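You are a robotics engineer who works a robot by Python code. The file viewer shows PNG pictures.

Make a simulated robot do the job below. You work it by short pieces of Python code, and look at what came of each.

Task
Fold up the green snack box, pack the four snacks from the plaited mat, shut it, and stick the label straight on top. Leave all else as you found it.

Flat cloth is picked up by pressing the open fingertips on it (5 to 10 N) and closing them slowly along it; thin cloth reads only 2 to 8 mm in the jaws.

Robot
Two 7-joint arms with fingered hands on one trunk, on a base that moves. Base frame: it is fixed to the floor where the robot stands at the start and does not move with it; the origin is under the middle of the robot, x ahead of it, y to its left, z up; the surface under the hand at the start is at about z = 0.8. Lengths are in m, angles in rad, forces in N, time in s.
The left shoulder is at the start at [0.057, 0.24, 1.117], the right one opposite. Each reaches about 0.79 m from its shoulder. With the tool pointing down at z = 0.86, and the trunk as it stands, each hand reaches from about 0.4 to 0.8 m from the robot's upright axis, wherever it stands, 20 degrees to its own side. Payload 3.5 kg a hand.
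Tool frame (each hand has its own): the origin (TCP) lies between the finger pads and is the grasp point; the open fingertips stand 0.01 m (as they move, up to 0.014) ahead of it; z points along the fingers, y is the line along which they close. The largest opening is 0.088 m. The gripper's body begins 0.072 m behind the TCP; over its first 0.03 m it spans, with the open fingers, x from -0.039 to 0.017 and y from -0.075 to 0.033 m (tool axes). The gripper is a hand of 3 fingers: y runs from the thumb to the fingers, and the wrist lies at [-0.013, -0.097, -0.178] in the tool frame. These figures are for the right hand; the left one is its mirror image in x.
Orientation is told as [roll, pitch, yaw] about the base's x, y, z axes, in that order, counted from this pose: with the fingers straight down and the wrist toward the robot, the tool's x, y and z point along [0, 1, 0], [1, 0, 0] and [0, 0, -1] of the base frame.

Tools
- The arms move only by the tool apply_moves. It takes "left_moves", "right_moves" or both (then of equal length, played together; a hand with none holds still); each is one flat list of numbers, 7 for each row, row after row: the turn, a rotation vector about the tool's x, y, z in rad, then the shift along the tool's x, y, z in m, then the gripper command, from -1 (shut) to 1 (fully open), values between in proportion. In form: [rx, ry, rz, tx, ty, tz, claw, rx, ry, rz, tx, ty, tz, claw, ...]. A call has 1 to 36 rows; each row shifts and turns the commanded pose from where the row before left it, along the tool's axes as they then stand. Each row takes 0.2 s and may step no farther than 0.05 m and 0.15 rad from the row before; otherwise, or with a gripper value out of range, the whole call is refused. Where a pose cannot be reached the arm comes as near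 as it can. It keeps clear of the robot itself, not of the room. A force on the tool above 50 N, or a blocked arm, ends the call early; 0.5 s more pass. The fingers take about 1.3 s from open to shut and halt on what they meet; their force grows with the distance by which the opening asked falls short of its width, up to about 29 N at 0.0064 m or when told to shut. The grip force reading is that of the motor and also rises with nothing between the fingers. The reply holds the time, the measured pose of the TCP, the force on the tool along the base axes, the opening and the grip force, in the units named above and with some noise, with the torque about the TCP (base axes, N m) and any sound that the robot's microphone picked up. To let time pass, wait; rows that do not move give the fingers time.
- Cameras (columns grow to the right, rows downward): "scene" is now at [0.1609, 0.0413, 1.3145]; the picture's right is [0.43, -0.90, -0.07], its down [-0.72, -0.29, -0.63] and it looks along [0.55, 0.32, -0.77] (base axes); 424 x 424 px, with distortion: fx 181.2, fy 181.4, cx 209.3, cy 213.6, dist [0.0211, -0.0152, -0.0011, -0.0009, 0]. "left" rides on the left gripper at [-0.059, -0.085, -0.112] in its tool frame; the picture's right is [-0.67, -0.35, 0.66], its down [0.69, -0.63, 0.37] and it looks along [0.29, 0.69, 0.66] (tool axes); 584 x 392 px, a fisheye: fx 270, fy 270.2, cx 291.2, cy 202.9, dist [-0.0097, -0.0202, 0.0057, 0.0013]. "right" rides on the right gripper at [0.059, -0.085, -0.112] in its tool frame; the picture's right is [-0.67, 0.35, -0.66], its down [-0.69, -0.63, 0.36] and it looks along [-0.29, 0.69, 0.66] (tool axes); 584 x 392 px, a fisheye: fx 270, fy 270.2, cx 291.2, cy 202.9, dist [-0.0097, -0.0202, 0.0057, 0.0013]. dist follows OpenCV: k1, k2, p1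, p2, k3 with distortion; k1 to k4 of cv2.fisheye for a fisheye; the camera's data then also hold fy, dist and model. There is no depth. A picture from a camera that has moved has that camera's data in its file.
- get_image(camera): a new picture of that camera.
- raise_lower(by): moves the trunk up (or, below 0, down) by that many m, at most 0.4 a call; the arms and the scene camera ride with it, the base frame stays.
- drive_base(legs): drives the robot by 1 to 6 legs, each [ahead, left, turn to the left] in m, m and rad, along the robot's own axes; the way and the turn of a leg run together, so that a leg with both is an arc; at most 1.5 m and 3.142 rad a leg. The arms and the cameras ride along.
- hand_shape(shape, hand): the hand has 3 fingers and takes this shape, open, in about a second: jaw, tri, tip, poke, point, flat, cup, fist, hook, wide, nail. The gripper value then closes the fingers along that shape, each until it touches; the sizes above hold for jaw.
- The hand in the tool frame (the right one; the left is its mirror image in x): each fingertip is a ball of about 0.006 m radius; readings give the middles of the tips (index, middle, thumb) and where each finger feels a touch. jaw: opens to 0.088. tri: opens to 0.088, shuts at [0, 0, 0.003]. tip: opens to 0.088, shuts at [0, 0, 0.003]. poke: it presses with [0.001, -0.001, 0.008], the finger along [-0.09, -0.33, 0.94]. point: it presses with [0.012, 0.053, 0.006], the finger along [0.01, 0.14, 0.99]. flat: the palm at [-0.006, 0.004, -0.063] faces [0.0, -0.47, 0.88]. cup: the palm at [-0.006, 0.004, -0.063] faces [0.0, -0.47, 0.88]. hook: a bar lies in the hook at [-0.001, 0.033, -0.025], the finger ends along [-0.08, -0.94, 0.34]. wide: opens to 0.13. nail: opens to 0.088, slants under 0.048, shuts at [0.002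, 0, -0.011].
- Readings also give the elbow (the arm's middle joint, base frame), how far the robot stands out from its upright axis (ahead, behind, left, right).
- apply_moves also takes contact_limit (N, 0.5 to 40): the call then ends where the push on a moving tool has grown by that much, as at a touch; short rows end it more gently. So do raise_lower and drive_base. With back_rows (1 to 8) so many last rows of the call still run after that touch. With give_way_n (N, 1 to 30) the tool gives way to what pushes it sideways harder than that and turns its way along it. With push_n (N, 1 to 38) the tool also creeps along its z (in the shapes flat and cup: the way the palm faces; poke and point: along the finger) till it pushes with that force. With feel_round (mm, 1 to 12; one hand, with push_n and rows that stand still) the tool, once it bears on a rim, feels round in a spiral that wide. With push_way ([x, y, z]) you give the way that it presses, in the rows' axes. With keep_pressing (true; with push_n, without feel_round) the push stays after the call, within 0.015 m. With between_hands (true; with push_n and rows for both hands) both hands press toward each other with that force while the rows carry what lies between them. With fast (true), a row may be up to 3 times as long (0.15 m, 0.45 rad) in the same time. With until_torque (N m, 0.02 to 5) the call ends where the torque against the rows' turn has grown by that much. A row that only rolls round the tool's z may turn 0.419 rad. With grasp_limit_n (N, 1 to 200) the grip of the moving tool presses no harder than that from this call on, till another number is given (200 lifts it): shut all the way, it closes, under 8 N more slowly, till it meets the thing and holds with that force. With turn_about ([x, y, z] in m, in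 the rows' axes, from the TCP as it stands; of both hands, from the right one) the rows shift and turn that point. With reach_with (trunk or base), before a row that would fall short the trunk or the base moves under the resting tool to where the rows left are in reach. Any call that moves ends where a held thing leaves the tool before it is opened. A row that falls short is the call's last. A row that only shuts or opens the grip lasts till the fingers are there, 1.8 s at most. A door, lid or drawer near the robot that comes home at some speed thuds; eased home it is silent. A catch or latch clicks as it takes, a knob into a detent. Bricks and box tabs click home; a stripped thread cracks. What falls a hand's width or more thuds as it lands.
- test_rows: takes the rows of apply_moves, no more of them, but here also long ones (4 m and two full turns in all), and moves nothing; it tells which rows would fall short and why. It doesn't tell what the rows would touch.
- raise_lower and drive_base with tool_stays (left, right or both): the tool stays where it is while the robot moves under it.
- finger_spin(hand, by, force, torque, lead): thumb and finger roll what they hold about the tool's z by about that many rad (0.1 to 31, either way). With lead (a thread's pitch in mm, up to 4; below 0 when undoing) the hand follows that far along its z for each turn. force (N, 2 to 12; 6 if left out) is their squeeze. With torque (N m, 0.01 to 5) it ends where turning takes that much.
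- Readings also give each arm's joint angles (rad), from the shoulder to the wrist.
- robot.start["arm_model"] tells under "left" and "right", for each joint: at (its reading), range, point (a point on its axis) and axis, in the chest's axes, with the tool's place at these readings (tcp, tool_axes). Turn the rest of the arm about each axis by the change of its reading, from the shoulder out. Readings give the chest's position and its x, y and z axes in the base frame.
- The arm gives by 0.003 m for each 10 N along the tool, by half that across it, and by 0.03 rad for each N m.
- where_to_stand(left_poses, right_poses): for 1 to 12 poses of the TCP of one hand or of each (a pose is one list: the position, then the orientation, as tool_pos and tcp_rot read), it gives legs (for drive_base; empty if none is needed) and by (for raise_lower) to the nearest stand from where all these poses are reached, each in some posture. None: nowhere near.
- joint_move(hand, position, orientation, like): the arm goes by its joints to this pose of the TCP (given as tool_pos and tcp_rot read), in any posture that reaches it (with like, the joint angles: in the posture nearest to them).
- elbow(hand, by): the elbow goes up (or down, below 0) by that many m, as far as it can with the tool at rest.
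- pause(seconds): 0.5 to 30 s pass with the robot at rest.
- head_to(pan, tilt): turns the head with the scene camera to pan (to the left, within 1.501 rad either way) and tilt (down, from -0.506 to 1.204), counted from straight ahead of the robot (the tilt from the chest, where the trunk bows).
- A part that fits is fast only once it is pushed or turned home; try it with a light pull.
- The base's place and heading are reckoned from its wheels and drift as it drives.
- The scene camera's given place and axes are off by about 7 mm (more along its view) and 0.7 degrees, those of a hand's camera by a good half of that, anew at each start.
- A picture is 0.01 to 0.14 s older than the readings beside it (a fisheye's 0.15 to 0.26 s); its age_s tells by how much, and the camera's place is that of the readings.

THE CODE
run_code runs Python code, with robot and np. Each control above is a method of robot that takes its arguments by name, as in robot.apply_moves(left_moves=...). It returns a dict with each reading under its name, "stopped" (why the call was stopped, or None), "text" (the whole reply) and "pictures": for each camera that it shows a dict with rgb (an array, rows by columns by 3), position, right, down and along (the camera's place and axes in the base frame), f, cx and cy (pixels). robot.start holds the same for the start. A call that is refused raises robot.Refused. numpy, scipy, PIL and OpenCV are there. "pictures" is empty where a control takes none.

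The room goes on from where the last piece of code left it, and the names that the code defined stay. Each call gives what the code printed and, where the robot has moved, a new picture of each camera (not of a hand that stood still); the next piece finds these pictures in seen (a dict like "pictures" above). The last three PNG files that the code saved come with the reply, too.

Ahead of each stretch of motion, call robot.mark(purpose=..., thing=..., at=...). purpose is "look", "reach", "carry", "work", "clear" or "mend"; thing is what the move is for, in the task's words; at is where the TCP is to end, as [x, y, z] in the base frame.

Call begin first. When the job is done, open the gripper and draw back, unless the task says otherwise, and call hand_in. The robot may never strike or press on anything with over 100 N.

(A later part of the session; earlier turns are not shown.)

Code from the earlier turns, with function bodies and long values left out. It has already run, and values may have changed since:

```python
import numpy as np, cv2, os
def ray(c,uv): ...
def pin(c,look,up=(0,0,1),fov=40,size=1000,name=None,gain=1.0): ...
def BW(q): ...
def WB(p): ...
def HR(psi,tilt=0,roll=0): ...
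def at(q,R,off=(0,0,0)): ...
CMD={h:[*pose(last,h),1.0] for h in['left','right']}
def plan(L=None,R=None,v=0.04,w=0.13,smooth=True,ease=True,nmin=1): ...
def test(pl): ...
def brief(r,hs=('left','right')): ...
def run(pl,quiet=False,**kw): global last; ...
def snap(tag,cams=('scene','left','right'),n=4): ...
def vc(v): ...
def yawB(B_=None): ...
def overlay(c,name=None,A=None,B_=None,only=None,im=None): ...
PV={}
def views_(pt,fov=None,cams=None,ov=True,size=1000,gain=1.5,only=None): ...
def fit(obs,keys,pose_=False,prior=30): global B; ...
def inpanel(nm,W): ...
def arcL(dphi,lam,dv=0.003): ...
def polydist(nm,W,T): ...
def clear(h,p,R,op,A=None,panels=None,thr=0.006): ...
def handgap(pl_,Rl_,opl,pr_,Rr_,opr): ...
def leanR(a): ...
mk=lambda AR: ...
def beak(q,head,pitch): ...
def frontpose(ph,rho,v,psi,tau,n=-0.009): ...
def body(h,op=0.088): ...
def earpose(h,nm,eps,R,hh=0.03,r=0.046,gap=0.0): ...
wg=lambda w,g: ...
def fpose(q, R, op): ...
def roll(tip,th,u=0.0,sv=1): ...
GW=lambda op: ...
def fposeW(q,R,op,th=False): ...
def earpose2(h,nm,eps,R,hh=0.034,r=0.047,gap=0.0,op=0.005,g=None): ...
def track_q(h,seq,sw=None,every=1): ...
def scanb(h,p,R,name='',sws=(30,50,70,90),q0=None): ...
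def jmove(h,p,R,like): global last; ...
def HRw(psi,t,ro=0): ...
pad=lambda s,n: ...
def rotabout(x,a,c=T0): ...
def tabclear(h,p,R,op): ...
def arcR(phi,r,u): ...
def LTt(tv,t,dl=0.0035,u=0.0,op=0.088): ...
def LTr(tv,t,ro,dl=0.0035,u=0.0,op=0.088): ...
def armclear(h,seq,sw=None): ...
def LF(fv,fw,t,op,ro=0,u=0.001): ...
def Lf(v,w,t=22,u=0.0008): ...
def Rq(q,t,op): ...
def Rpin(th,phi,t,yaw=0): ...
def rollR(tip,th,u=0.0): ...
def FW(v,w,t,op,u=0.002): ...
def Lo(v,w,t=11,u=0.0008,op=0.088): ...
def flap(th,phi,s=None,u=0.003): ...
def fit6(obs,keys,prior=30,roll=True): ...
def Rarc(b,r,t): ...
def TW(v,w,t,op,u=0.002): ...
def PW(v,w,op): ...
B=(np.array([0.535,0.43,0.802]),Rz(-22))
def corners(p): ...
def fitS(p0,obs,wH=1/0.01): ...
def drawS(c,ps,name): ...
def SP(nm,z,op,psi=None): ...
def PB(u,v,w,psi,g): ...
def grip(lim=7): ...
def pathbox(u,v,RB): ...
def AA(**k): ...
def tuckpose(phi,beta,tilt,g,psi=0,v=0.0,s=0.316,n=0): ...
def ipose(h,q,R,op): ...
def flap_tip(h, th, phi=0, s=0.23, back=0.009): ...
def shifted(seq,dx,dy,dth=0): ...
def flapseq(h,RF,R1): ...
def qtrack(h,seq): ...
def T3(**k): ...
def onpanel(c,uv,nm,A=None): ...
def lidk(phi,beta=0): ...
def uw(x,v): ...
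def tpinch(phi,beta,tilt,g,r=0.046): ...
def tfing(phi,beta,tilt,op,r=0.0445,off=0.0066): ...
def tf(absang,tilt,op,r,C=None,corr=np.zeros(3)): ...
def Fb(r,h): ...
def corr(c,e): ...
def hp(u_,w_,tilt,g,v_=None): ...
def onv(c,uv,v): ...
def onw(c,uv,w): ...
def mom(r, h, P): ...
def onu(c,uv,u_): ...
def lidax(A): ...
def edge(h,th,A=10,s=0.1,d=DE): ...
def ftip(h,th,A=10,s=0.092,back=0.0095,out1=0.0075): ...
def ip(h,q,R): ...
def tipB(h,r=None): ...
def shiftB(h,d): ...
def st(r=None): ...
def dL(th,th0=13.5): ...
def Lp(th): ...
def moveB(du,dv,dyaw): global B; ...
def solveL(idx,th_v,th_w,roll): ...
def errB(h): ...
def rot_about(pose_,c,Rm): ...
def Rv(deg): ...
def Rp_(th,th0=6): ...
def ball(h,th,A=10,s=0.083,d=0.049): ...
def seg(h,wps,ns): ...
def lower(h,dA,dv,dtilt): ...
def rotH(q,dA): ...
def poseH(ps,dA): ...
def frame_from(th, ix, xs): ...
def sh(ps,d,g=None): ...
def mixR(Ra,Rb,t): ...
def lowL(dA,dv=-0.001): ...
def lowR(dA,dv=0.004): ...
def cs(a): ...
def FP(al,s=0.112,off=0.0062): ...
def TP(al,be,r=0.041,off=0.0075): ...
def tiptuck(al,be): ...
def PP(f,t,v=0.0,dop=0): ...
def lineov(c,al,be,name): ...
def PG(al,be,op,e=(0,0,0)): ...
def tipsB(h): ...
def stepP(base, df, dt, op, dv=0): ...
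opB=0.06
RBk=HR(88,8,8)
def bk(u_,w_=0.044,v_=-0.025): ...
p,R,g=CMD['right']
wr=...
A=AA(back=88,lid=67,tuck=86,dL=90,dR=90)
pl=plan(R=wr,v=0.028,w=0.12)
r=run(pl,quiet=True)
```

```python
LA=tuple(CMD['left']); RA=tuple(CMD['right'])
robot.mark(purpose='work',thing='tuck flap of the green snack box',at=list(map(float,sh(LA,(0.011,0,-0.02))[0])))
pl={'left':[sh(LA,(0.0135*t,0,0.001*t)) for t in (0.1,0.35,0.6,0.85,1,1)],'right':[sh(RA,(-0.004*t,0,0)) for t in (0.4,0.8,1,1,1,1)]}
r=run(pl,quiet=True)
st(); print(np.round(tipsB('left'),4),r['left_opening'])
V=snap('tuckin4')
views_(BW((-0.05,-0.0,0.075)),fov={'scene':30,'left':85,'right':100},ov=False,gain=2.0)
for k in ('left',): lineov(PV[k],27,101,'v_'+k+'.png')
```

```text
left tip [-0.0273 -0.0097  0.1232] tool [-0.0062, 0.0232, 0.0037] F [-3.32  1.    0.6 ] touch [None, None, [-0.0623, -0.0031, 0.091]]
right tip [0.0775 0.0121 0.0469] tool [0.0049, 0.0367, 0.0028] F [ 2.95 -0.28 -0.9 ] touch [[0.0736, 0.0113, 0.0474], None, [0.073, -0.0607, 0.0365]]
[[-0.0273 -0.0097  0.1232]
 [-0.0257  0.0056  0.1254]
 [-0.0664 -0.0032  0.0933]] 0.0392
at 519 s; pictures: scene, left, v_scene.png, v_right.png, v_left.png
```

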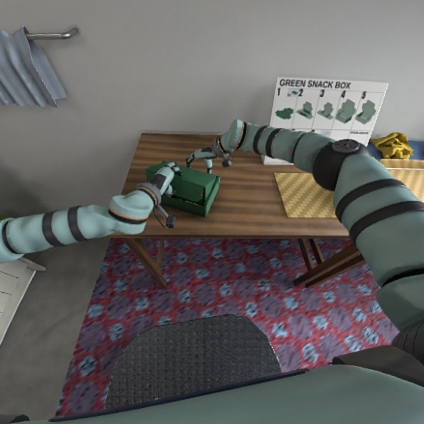

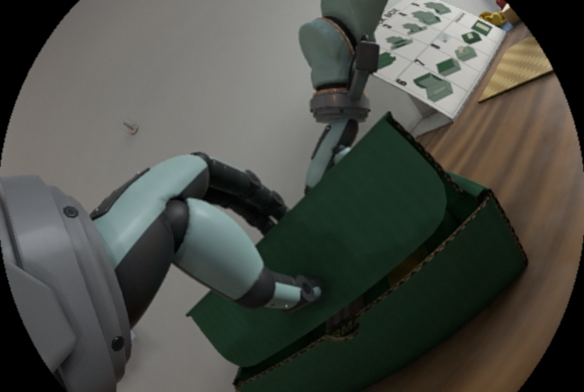

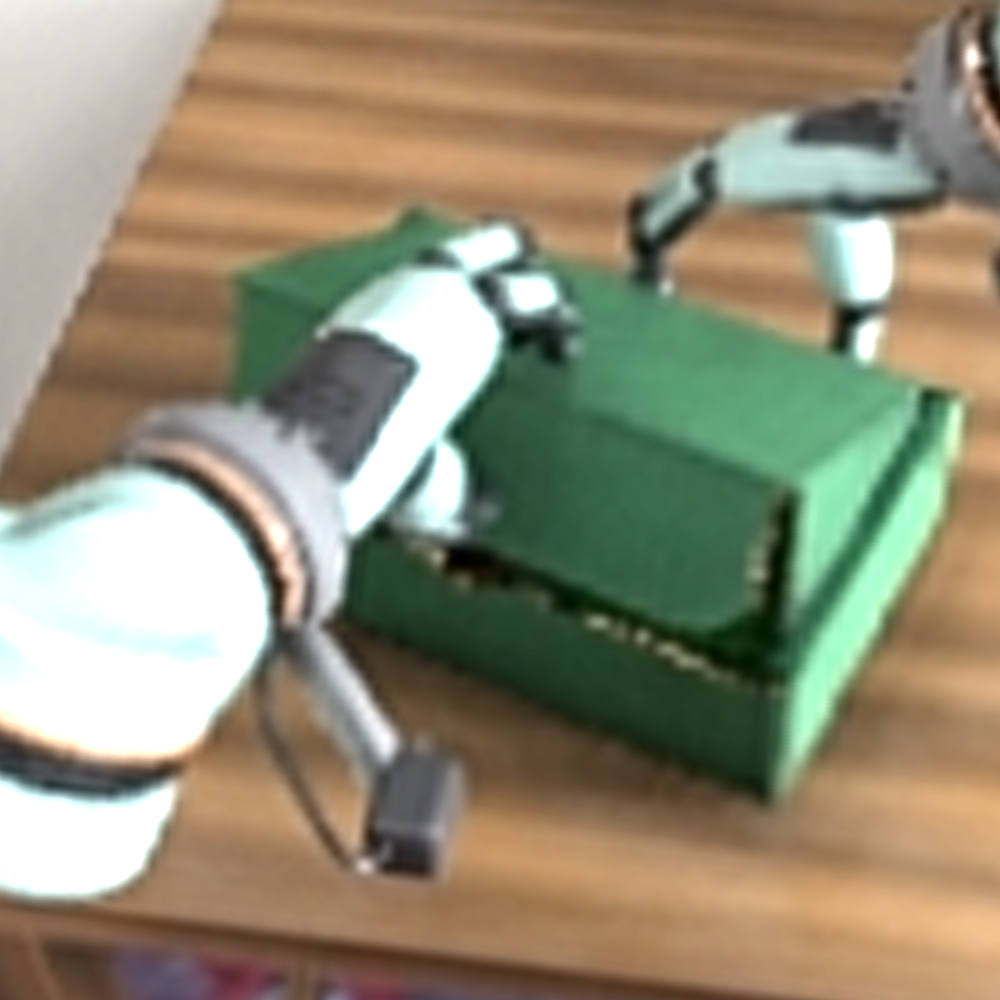

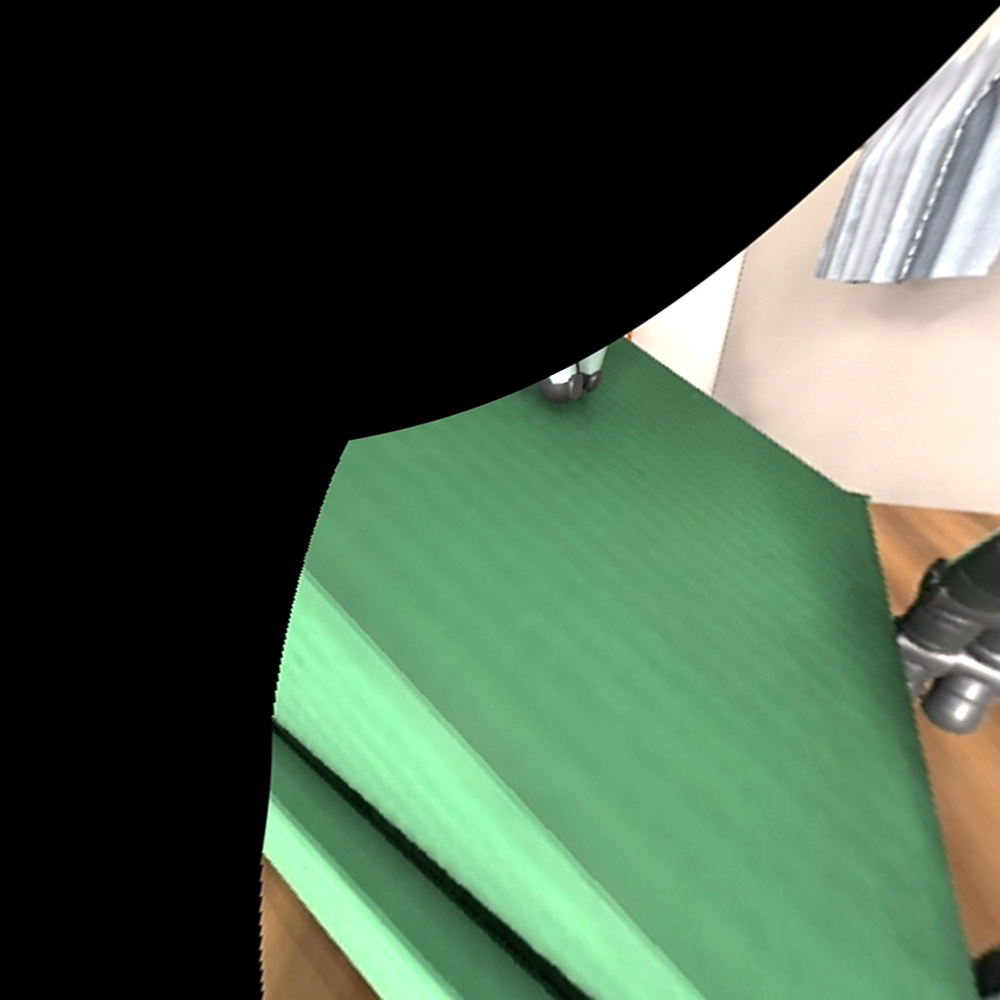

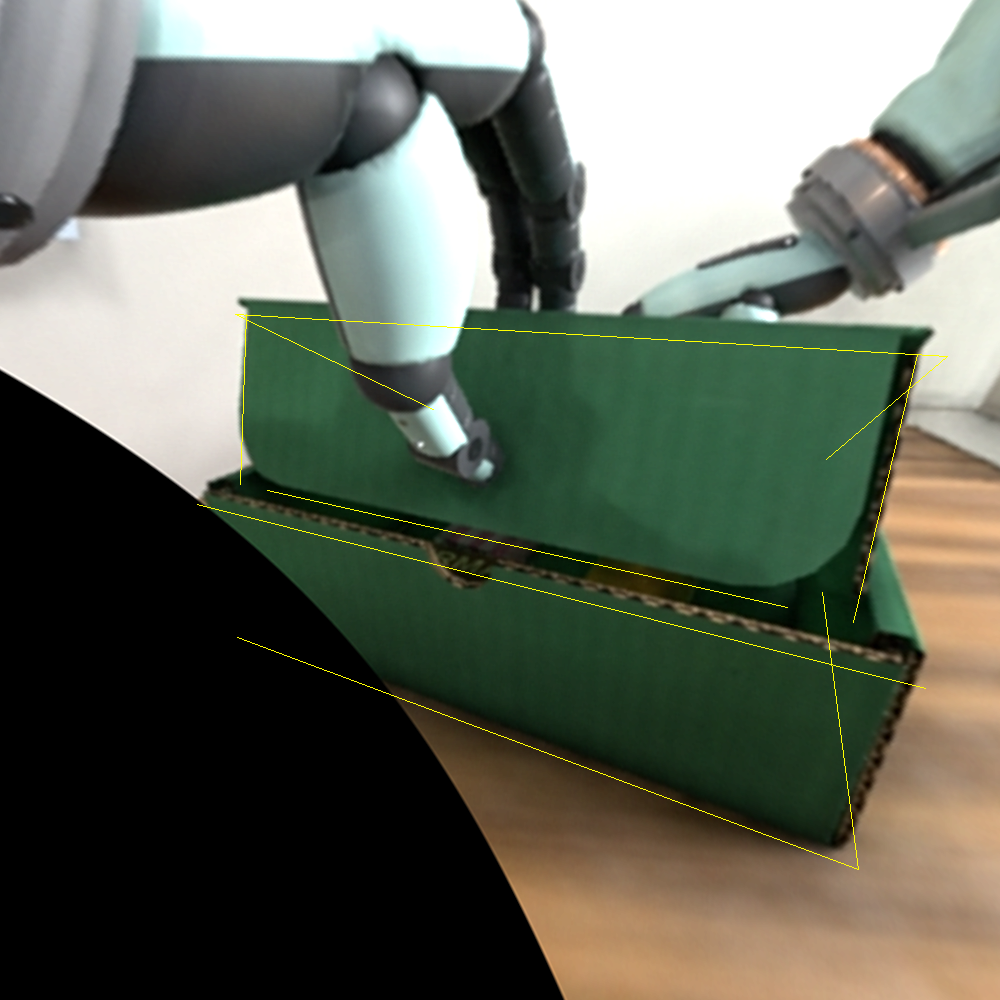

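```python
c=PV['left']; print(WB(c['position']).round(4))
def sight(c,uv):
    o=WB(c['position']); d=ray(c,uv); d=B[1].T@(d[1] if isinstance(d,tuple) else d); return o,d
def oncircle(c,uv,C,r_,near=True):
    o,d=sight(c,uv); o2=o[[0,2]]-C; d2=d[[0,2]]
    a,b,cc=d2@d2,2*o2@d2,o2@o2-r_*r_; disc=b*b-4*a*cc
    t=(-b-np.sqrt(max(disc,0))*(1 if near else -1))/(2*a); return (o+t*d).round(4)
print('front wall top',[onw(c,uv,0.063) for uv in [(240,500),(400,543),(600,586),(850,650)]],'base',onw(c,(836,846),-0.002),onw(c,(450,710),-0.002))
print('ridge by v',onv(c,(934,331),-0.0985),onv(c,(238,299),0.0985),'tuck root',onv(c,(900,338),-0.093))
print('tuck side',[onv(c,uv,-0.093) for uv in [(888,400),(872,480),(866,510)]])
for Cc in (np.array([-0.047,0.128]),np.array([-0.045,0.129])):
    print(Cc,[oncircle(c,uv,Cc,0.0575) for uv in [(300,487),(520,538),(730,583)]])
print('tri',T3(left=(934,331),scene=(800,487)),T3(left=(755,586),scene=(695,630)),T3(left=(905,661),scene=(778,692)))
```

```text
[-0.1877 -0.064   0.1436]
front wall top [array([-0.0652,  0.0958,  0.063 ]), array([-0.0677,  0.0255,  0.063 ]), array([-0.0651, -0.0364,  0.063 ]), array([-0.0667, -0.0939,  0.063 ])] base [-0.0628 -0.1059 -0.002 ] [-0.0647  0.0125 -0.002 ]
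ridge by v [-0.0323 -0.0985  0.1279] [-0.0476  0.0985  0.1296] tuck root [-0.0301 -0.093   0.1258]
tuck side [array([-0.0365, -0.093 ,  0.1126]), array([-0.0443, -0.093 ,  0.0955]), array([-0.0472, -0.093 ,  0.089 ])]
[-0.047  0.128] [array([-0.0847,  0.045 ,  0.0846]), array([-0.0797, -0.0191,  0.0807]), array([-0.0809, -0.0668,  0.0815])]
[-0.045  0.129] [array([-0.074 ,  0.0564,  0.0784]), array([-0.0748, -0.0171,  0.0778]), array([-0.0747, -0.0669,  0.0779])]
tri (array([-0.0485, -0.0961,  0.1288]), array([7.3523, 4.8896])) (array([-0.065 , -0.0741,  0.0717]), array([8.5454, 6.1845])) (array([-0.0694, -0.1041,  0.0642]), array([6.5284, 4.0359]))
at 519 s; pictures: none, as the robot has not moved
```

```python
LA=tuple(CMD['left'])
pl={'left':[sh(LA,d) for d in [(0.002,0,-0.001),(0.004,0,-0.003),(0.0045,0,-0.006),(0.004,0,-0.010),(0.003,0,-0.013),(0.003,0,-0.014)]]}
r=run(pl,quiet=True)
st(); print(np.round(tipsB('left'),4),r['left_opening'])
V=snap('tuckin5',cams=('scene','left'))
c=pin(V['left'],BW((-0.06,-0.02,0.07)),fov=85,size=1000,gain=2.2,up=(0,0,1),name='l.png')
c=pin(V['scene'],BW((-0.05,-0.0,0.075)),fov=30,size=900,gain=2.0,name='s.png')
```

```text
left tip [-0.0203 -0.0075  0.1123] tool [-0.0052, 0.0253, 0.0035] F [-3.18  0.28  3.3 ] touch [[-0.0228, -0.007, 0.1072], None, [-0.0566, -0.0009, 0.0799]]
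right tip [0.0781 0.0122 0.0471] tool [0.0049, 0.0367, 0.0028] F [4.47 0.49 0.4 ] touch [[0.0732, 0.0117, 0.0464], None, [0.0727, -0.0598, 0.0378]]
[[-0.0203 -0.0075  0.1123]
 [-0.0203  0.0068  0.1131]
 [-0.0614 -0.0012  0.0798]] 0.0392
at 521 s; pictures: scene, left, l.png, s.png
```

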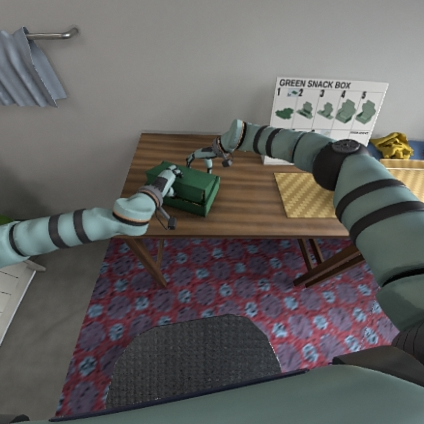

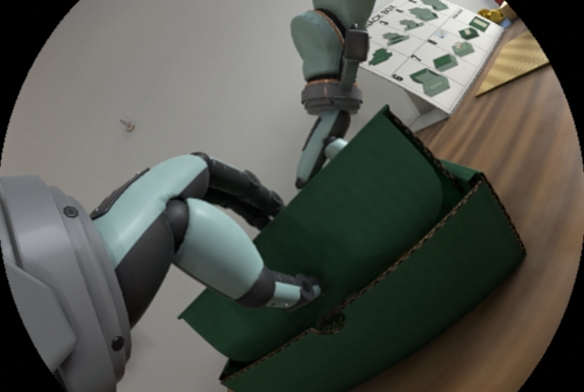

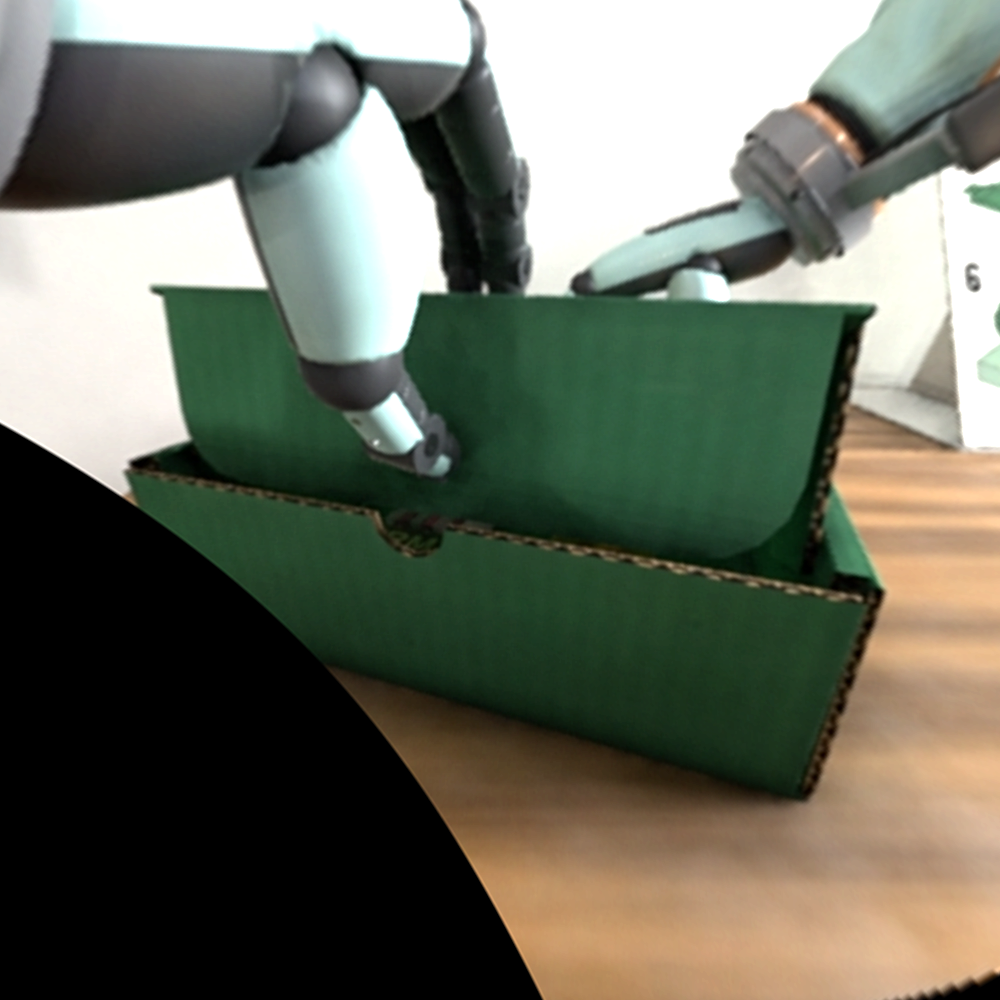

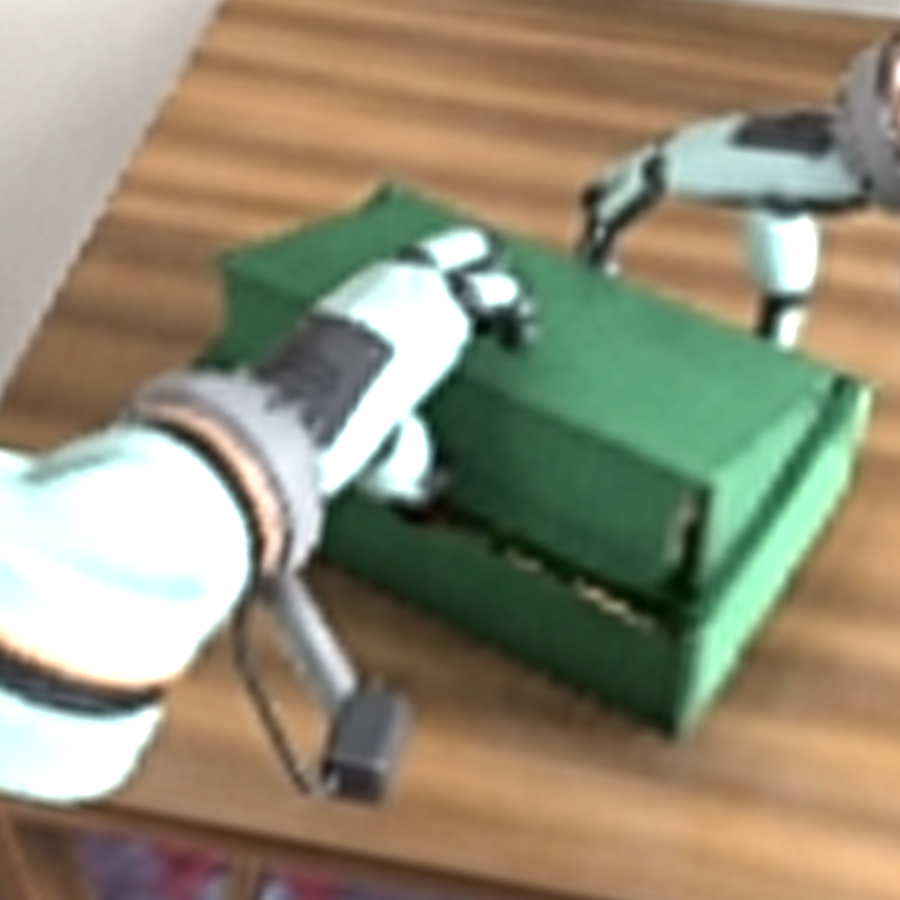

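```python
ti=tipsB('left'); f0=((ti[0]+ti[1])/2); LA=tuple(CMD['left'])
tilt0=np.degrees(np.arctan2(f0[2]-ti[2][2],f0[0]-ti[2][0])); H2=np.array([0.073,0.063]); rr=np.hypot(f0[0]-H2[0],f0[2]-H2[1]); print(tilt0,rr)
def LF(el,tilt):
    c_,s_=cs(el); f=H2+rr*np.array([-c_,s_])
    ps=rot_about(LA,BW(f0),Rv(-(tilt-tilt0)))
    return sh(ps,(f[0]-f0[0],0,f[1]-f0[2]))
robot.mark(purpose='work',thing='lid of the green snack box',at=list(map(float,LF(3.5,-2)[0])))
seq=[LF(26.5,39),LF(24,39.5),LF(21.5,39.5),LF(20,36),LF(18.5,30),LF(16.5,23),LF(14,16),LF(11.5,9),LF(9,3),LF(7.5,0)]
test({'left':seq})
r=run({'left':seq},contact_limit=14)
st(); print(np.round(tipsB('left'),4),r['left_opening'])
V=snap('tuckin6')
c=pin(V['left'],BW((-0.04,-0.02,0.06)),fov=85,size=1000,gain=2.2,up=(0,0,1),name='l.png')
c=pin(V['scene'],BW((-0.02,-0.0,0.06)),fov=30,size=900,gain=2.0,name='s.png')
```

```text
38.65541465023537 0.10571524441551408
every row is in reach
left fingertips at the last pose, as now bent (base frame): [[0.543, 0.429, 0.877], [0.55, 0.441, 0.876], [0.499, 0.458, 0.876]]
t 523.0 stopped: None {}
  left tcpB [-0.0574 -0.0043  0.0776] err [-0.9 -1.8 -0. ] 0.016 F [1.3 0.1 1.9] open 0.0393 0.1 elbow [0.3414, 0.7692, 1.1019]
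    tipsB [[-0.0315, -0.0089, 0.0743], [-0.0314, 0.006, 0.0749], [-0.0848, -0.0037, 0.0739]] q [1.489, 0.764, -1.34, 1.78, 1.222, -1.215, 1.379]
   > left_touch: [-, [0.0089, 0.0249, 0.0104], -]
   > left joints allow a turn about the tool's z of: [2.269, -1.745]
left tip [-0.0315 -0.0089  0.0743] tool [-0.0046, 0.0258, 0.0038] F [1.3 0.1 1.9] touch [None, [-0.0323, 0.0045, 0.0675], None]
right tip [0.0769 0.0117 0.0478] tool [0.0049, 0.0367, 0.0028] F [ 0.   -0.22  0.2 ] touch []
[[-0.0315 -0.0089  0.0743]
 [-0.0314  0.006   0.0749]
 [-0.0848 -0.0037  0.0739]] 0.0393
at 523 s; pictures: scene, left, l.png, s.png
```

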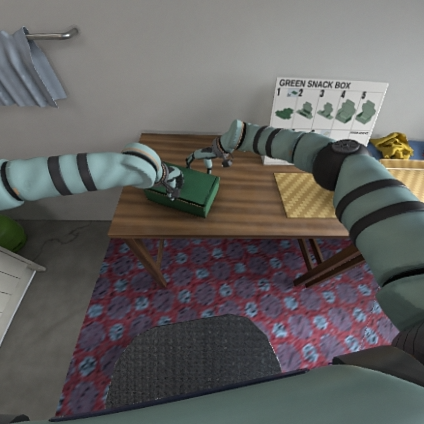

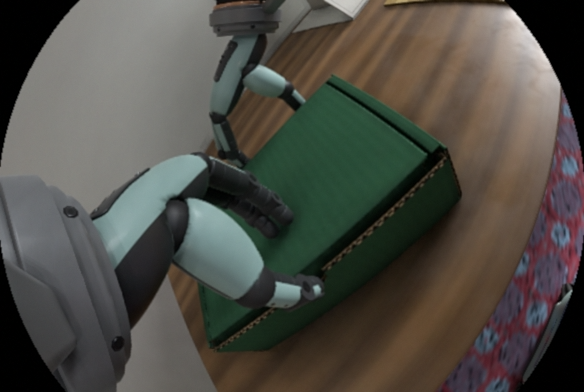

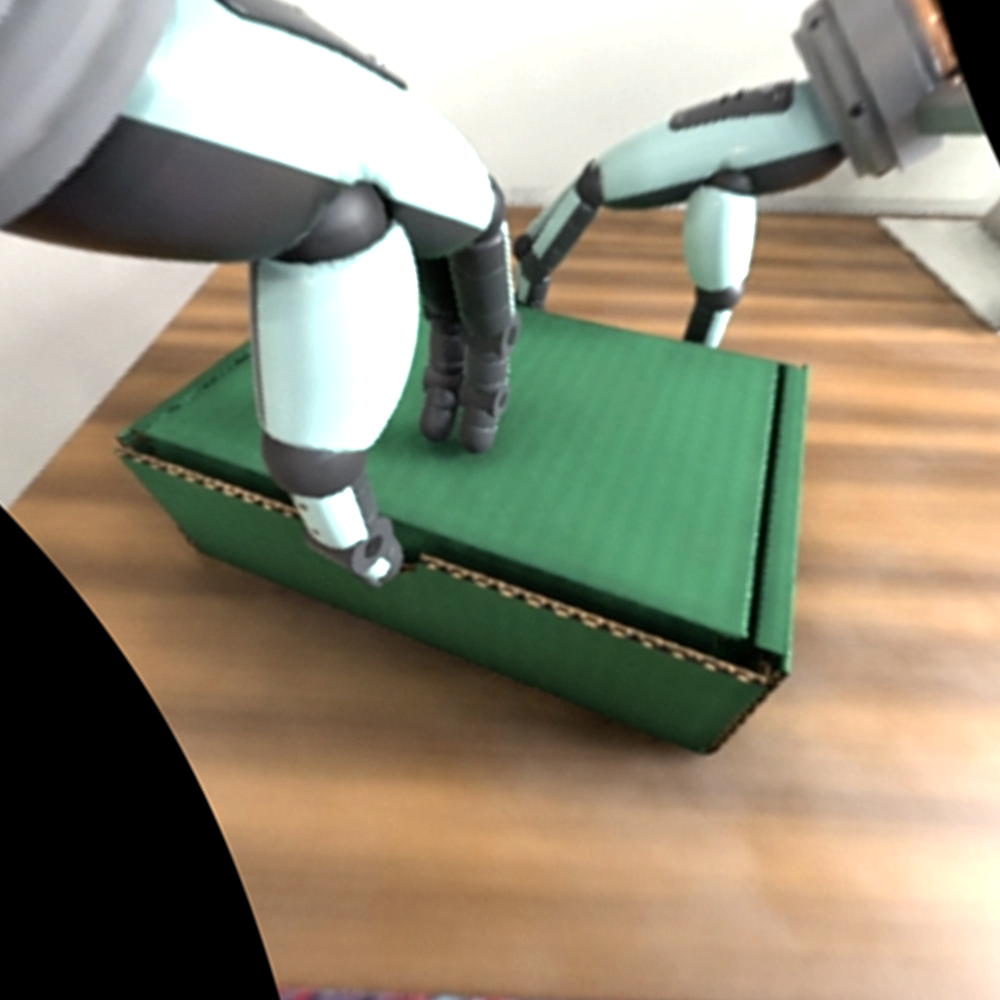

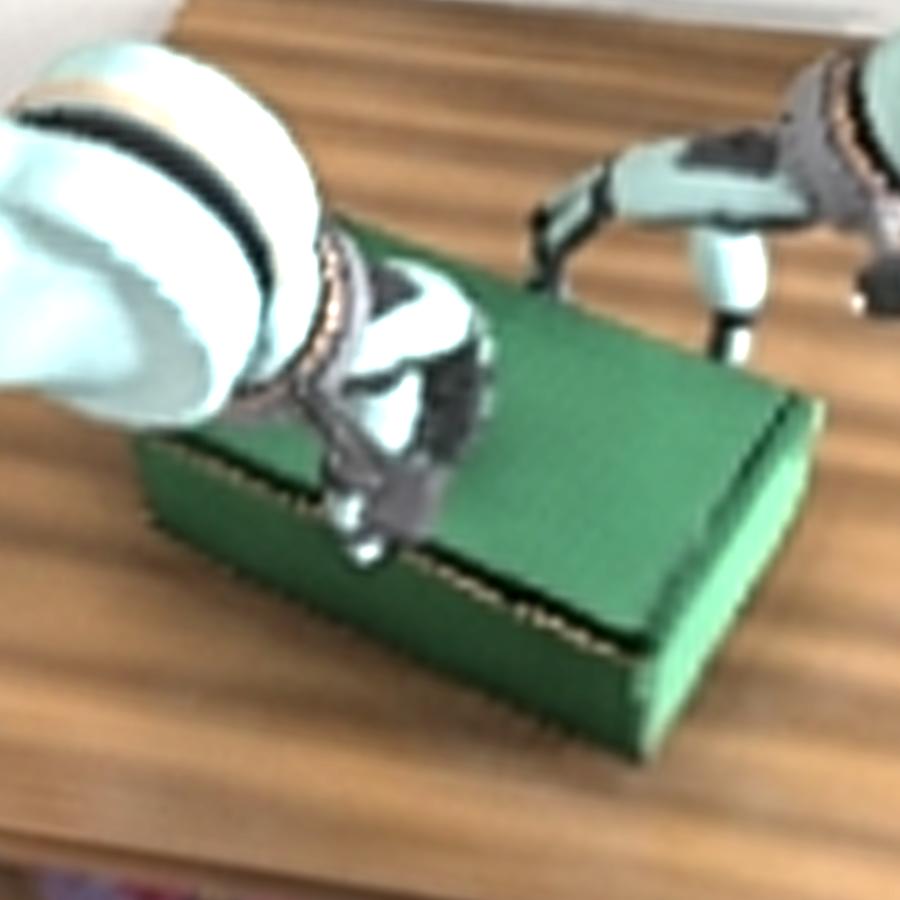

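```python
V=snap('lid_near')
st()
views_(BW((-0.04,0,0.065)),ov=False,fov=dict(scene=45,left=90,right=90))
print(CMD['left'][0],WB(CMD['left'][0]),WB(LF(3.5,-2)[0]),WB(LF(7.5,0)[0]))
```

```text
left tip [-0.0315 -0.0089  0.0743] tool [-0.0046, 0.0258, 0.0038] F [1.3 0.1 1.9] touch [None, [-0.0323, 0.0045, 0.0675], None]
right tip [0.0769 0.0117 0.0478] tool [0.0049, 0.0367, 0.0028] F [ 0.   -0.22  0.2 ] touch []
[0.525  0.4458 0.8796] [-0.0574 -0.0023  0.0776] [-0.0581 -0.0023  0.0712] [-0.0574 -0.0023  0.0776]
at 523 s; pictures: v_scene.png, v_left.png, v_right.png
```

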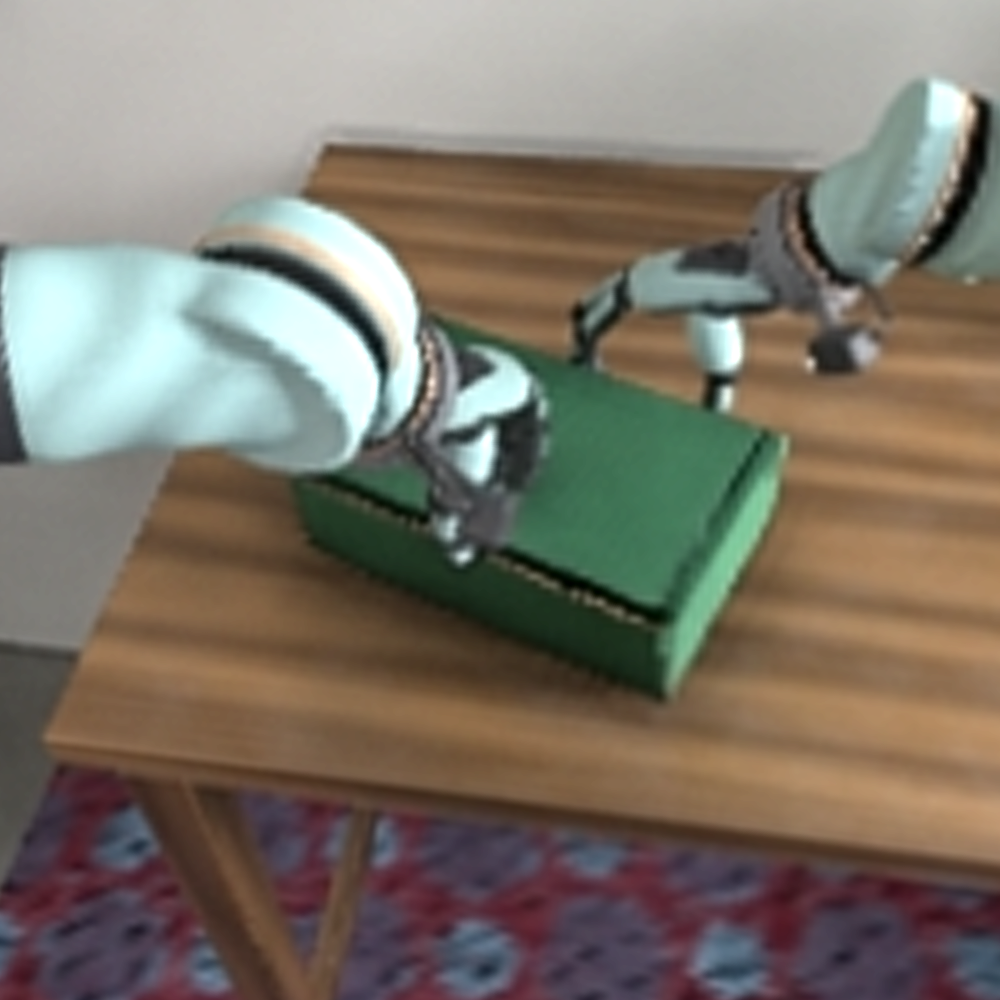

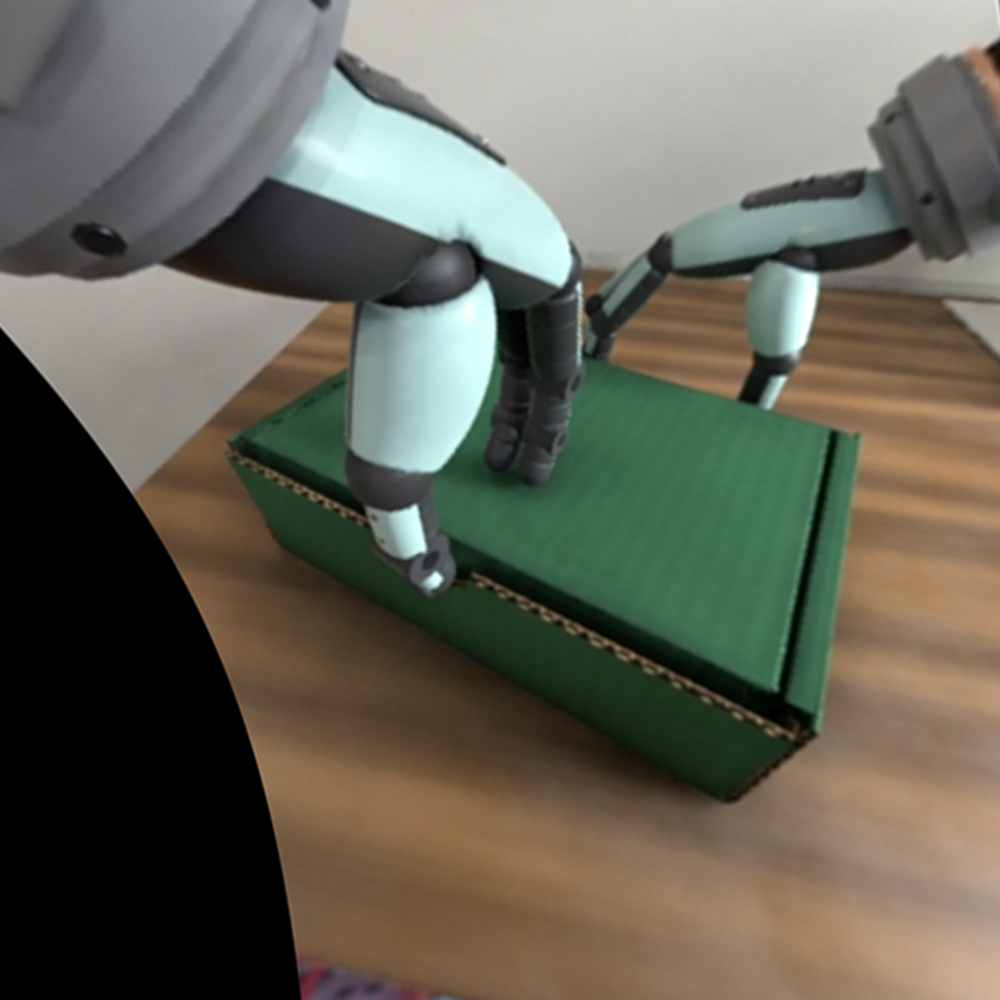

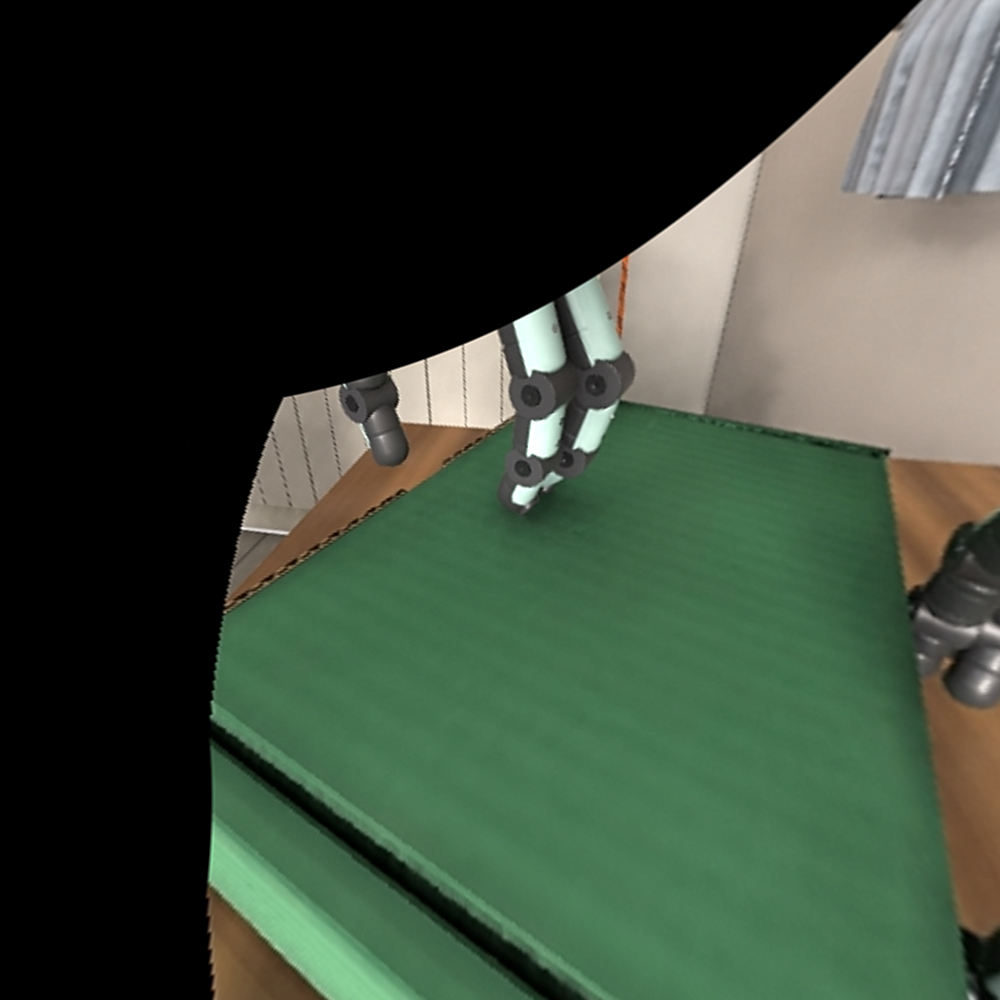

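```python
tg=sh(tuple(CMD['left']),(0,0,-0.009))
robot.mark(purpose='work',thing='lid of the green snack box',at=[float(x) for x in tg[0]])
r=run({'left':seg('left',[tg],[5])},contact_limit=7)
st()
V=snap('lid_press')
views_(BW((-0.04,0,0.065)),ov=False,fov=dict(scene=45,left=90,right=90))
```

```text
t 524.3 stopped: None {}
  left tcpB [-0.0575 -0.0032  0.0709] err [-0.5 -0.8  2.3] 0.023 F [1.7 1.  6.6] open 0.0408 0.1 elbow [0.3411, 0.7727, 1.0952]
    tipsB [[-0.0322, -0.0091, 0.0678], [-0.0304, 0.0059, 0.0682], [-0.0849, -0.0027, 0.0669]] q [1.471, 0.761, -1.344, 1.78, 1.192, -1.208, 1.386]
   > left_touch: [[-0.0086, 0.0268, 0.0091], [0.0092, 0.0259, 0.0089], -]
   > left joints allow a turn about the tool's z of: [2.269, -1.745]
left tip [-0.0322 -0.0091  0.0678] tool [-0.006, 0.0252, 0.0038] F [1.73 1.   6.6 ] touch [[-0.0305, -0.0118, 0.0625], [-0.0314, 0.006, 0.0625], None]
right tip [0.0767 0.0116 0.0481] tool [0.0049, 0.0367, 0.0028] F [-0.9   0.66 -0.3 ] touch []
at 524 s; pictures: scene, left, v_scene.png, v_left.png, v_right.png
```

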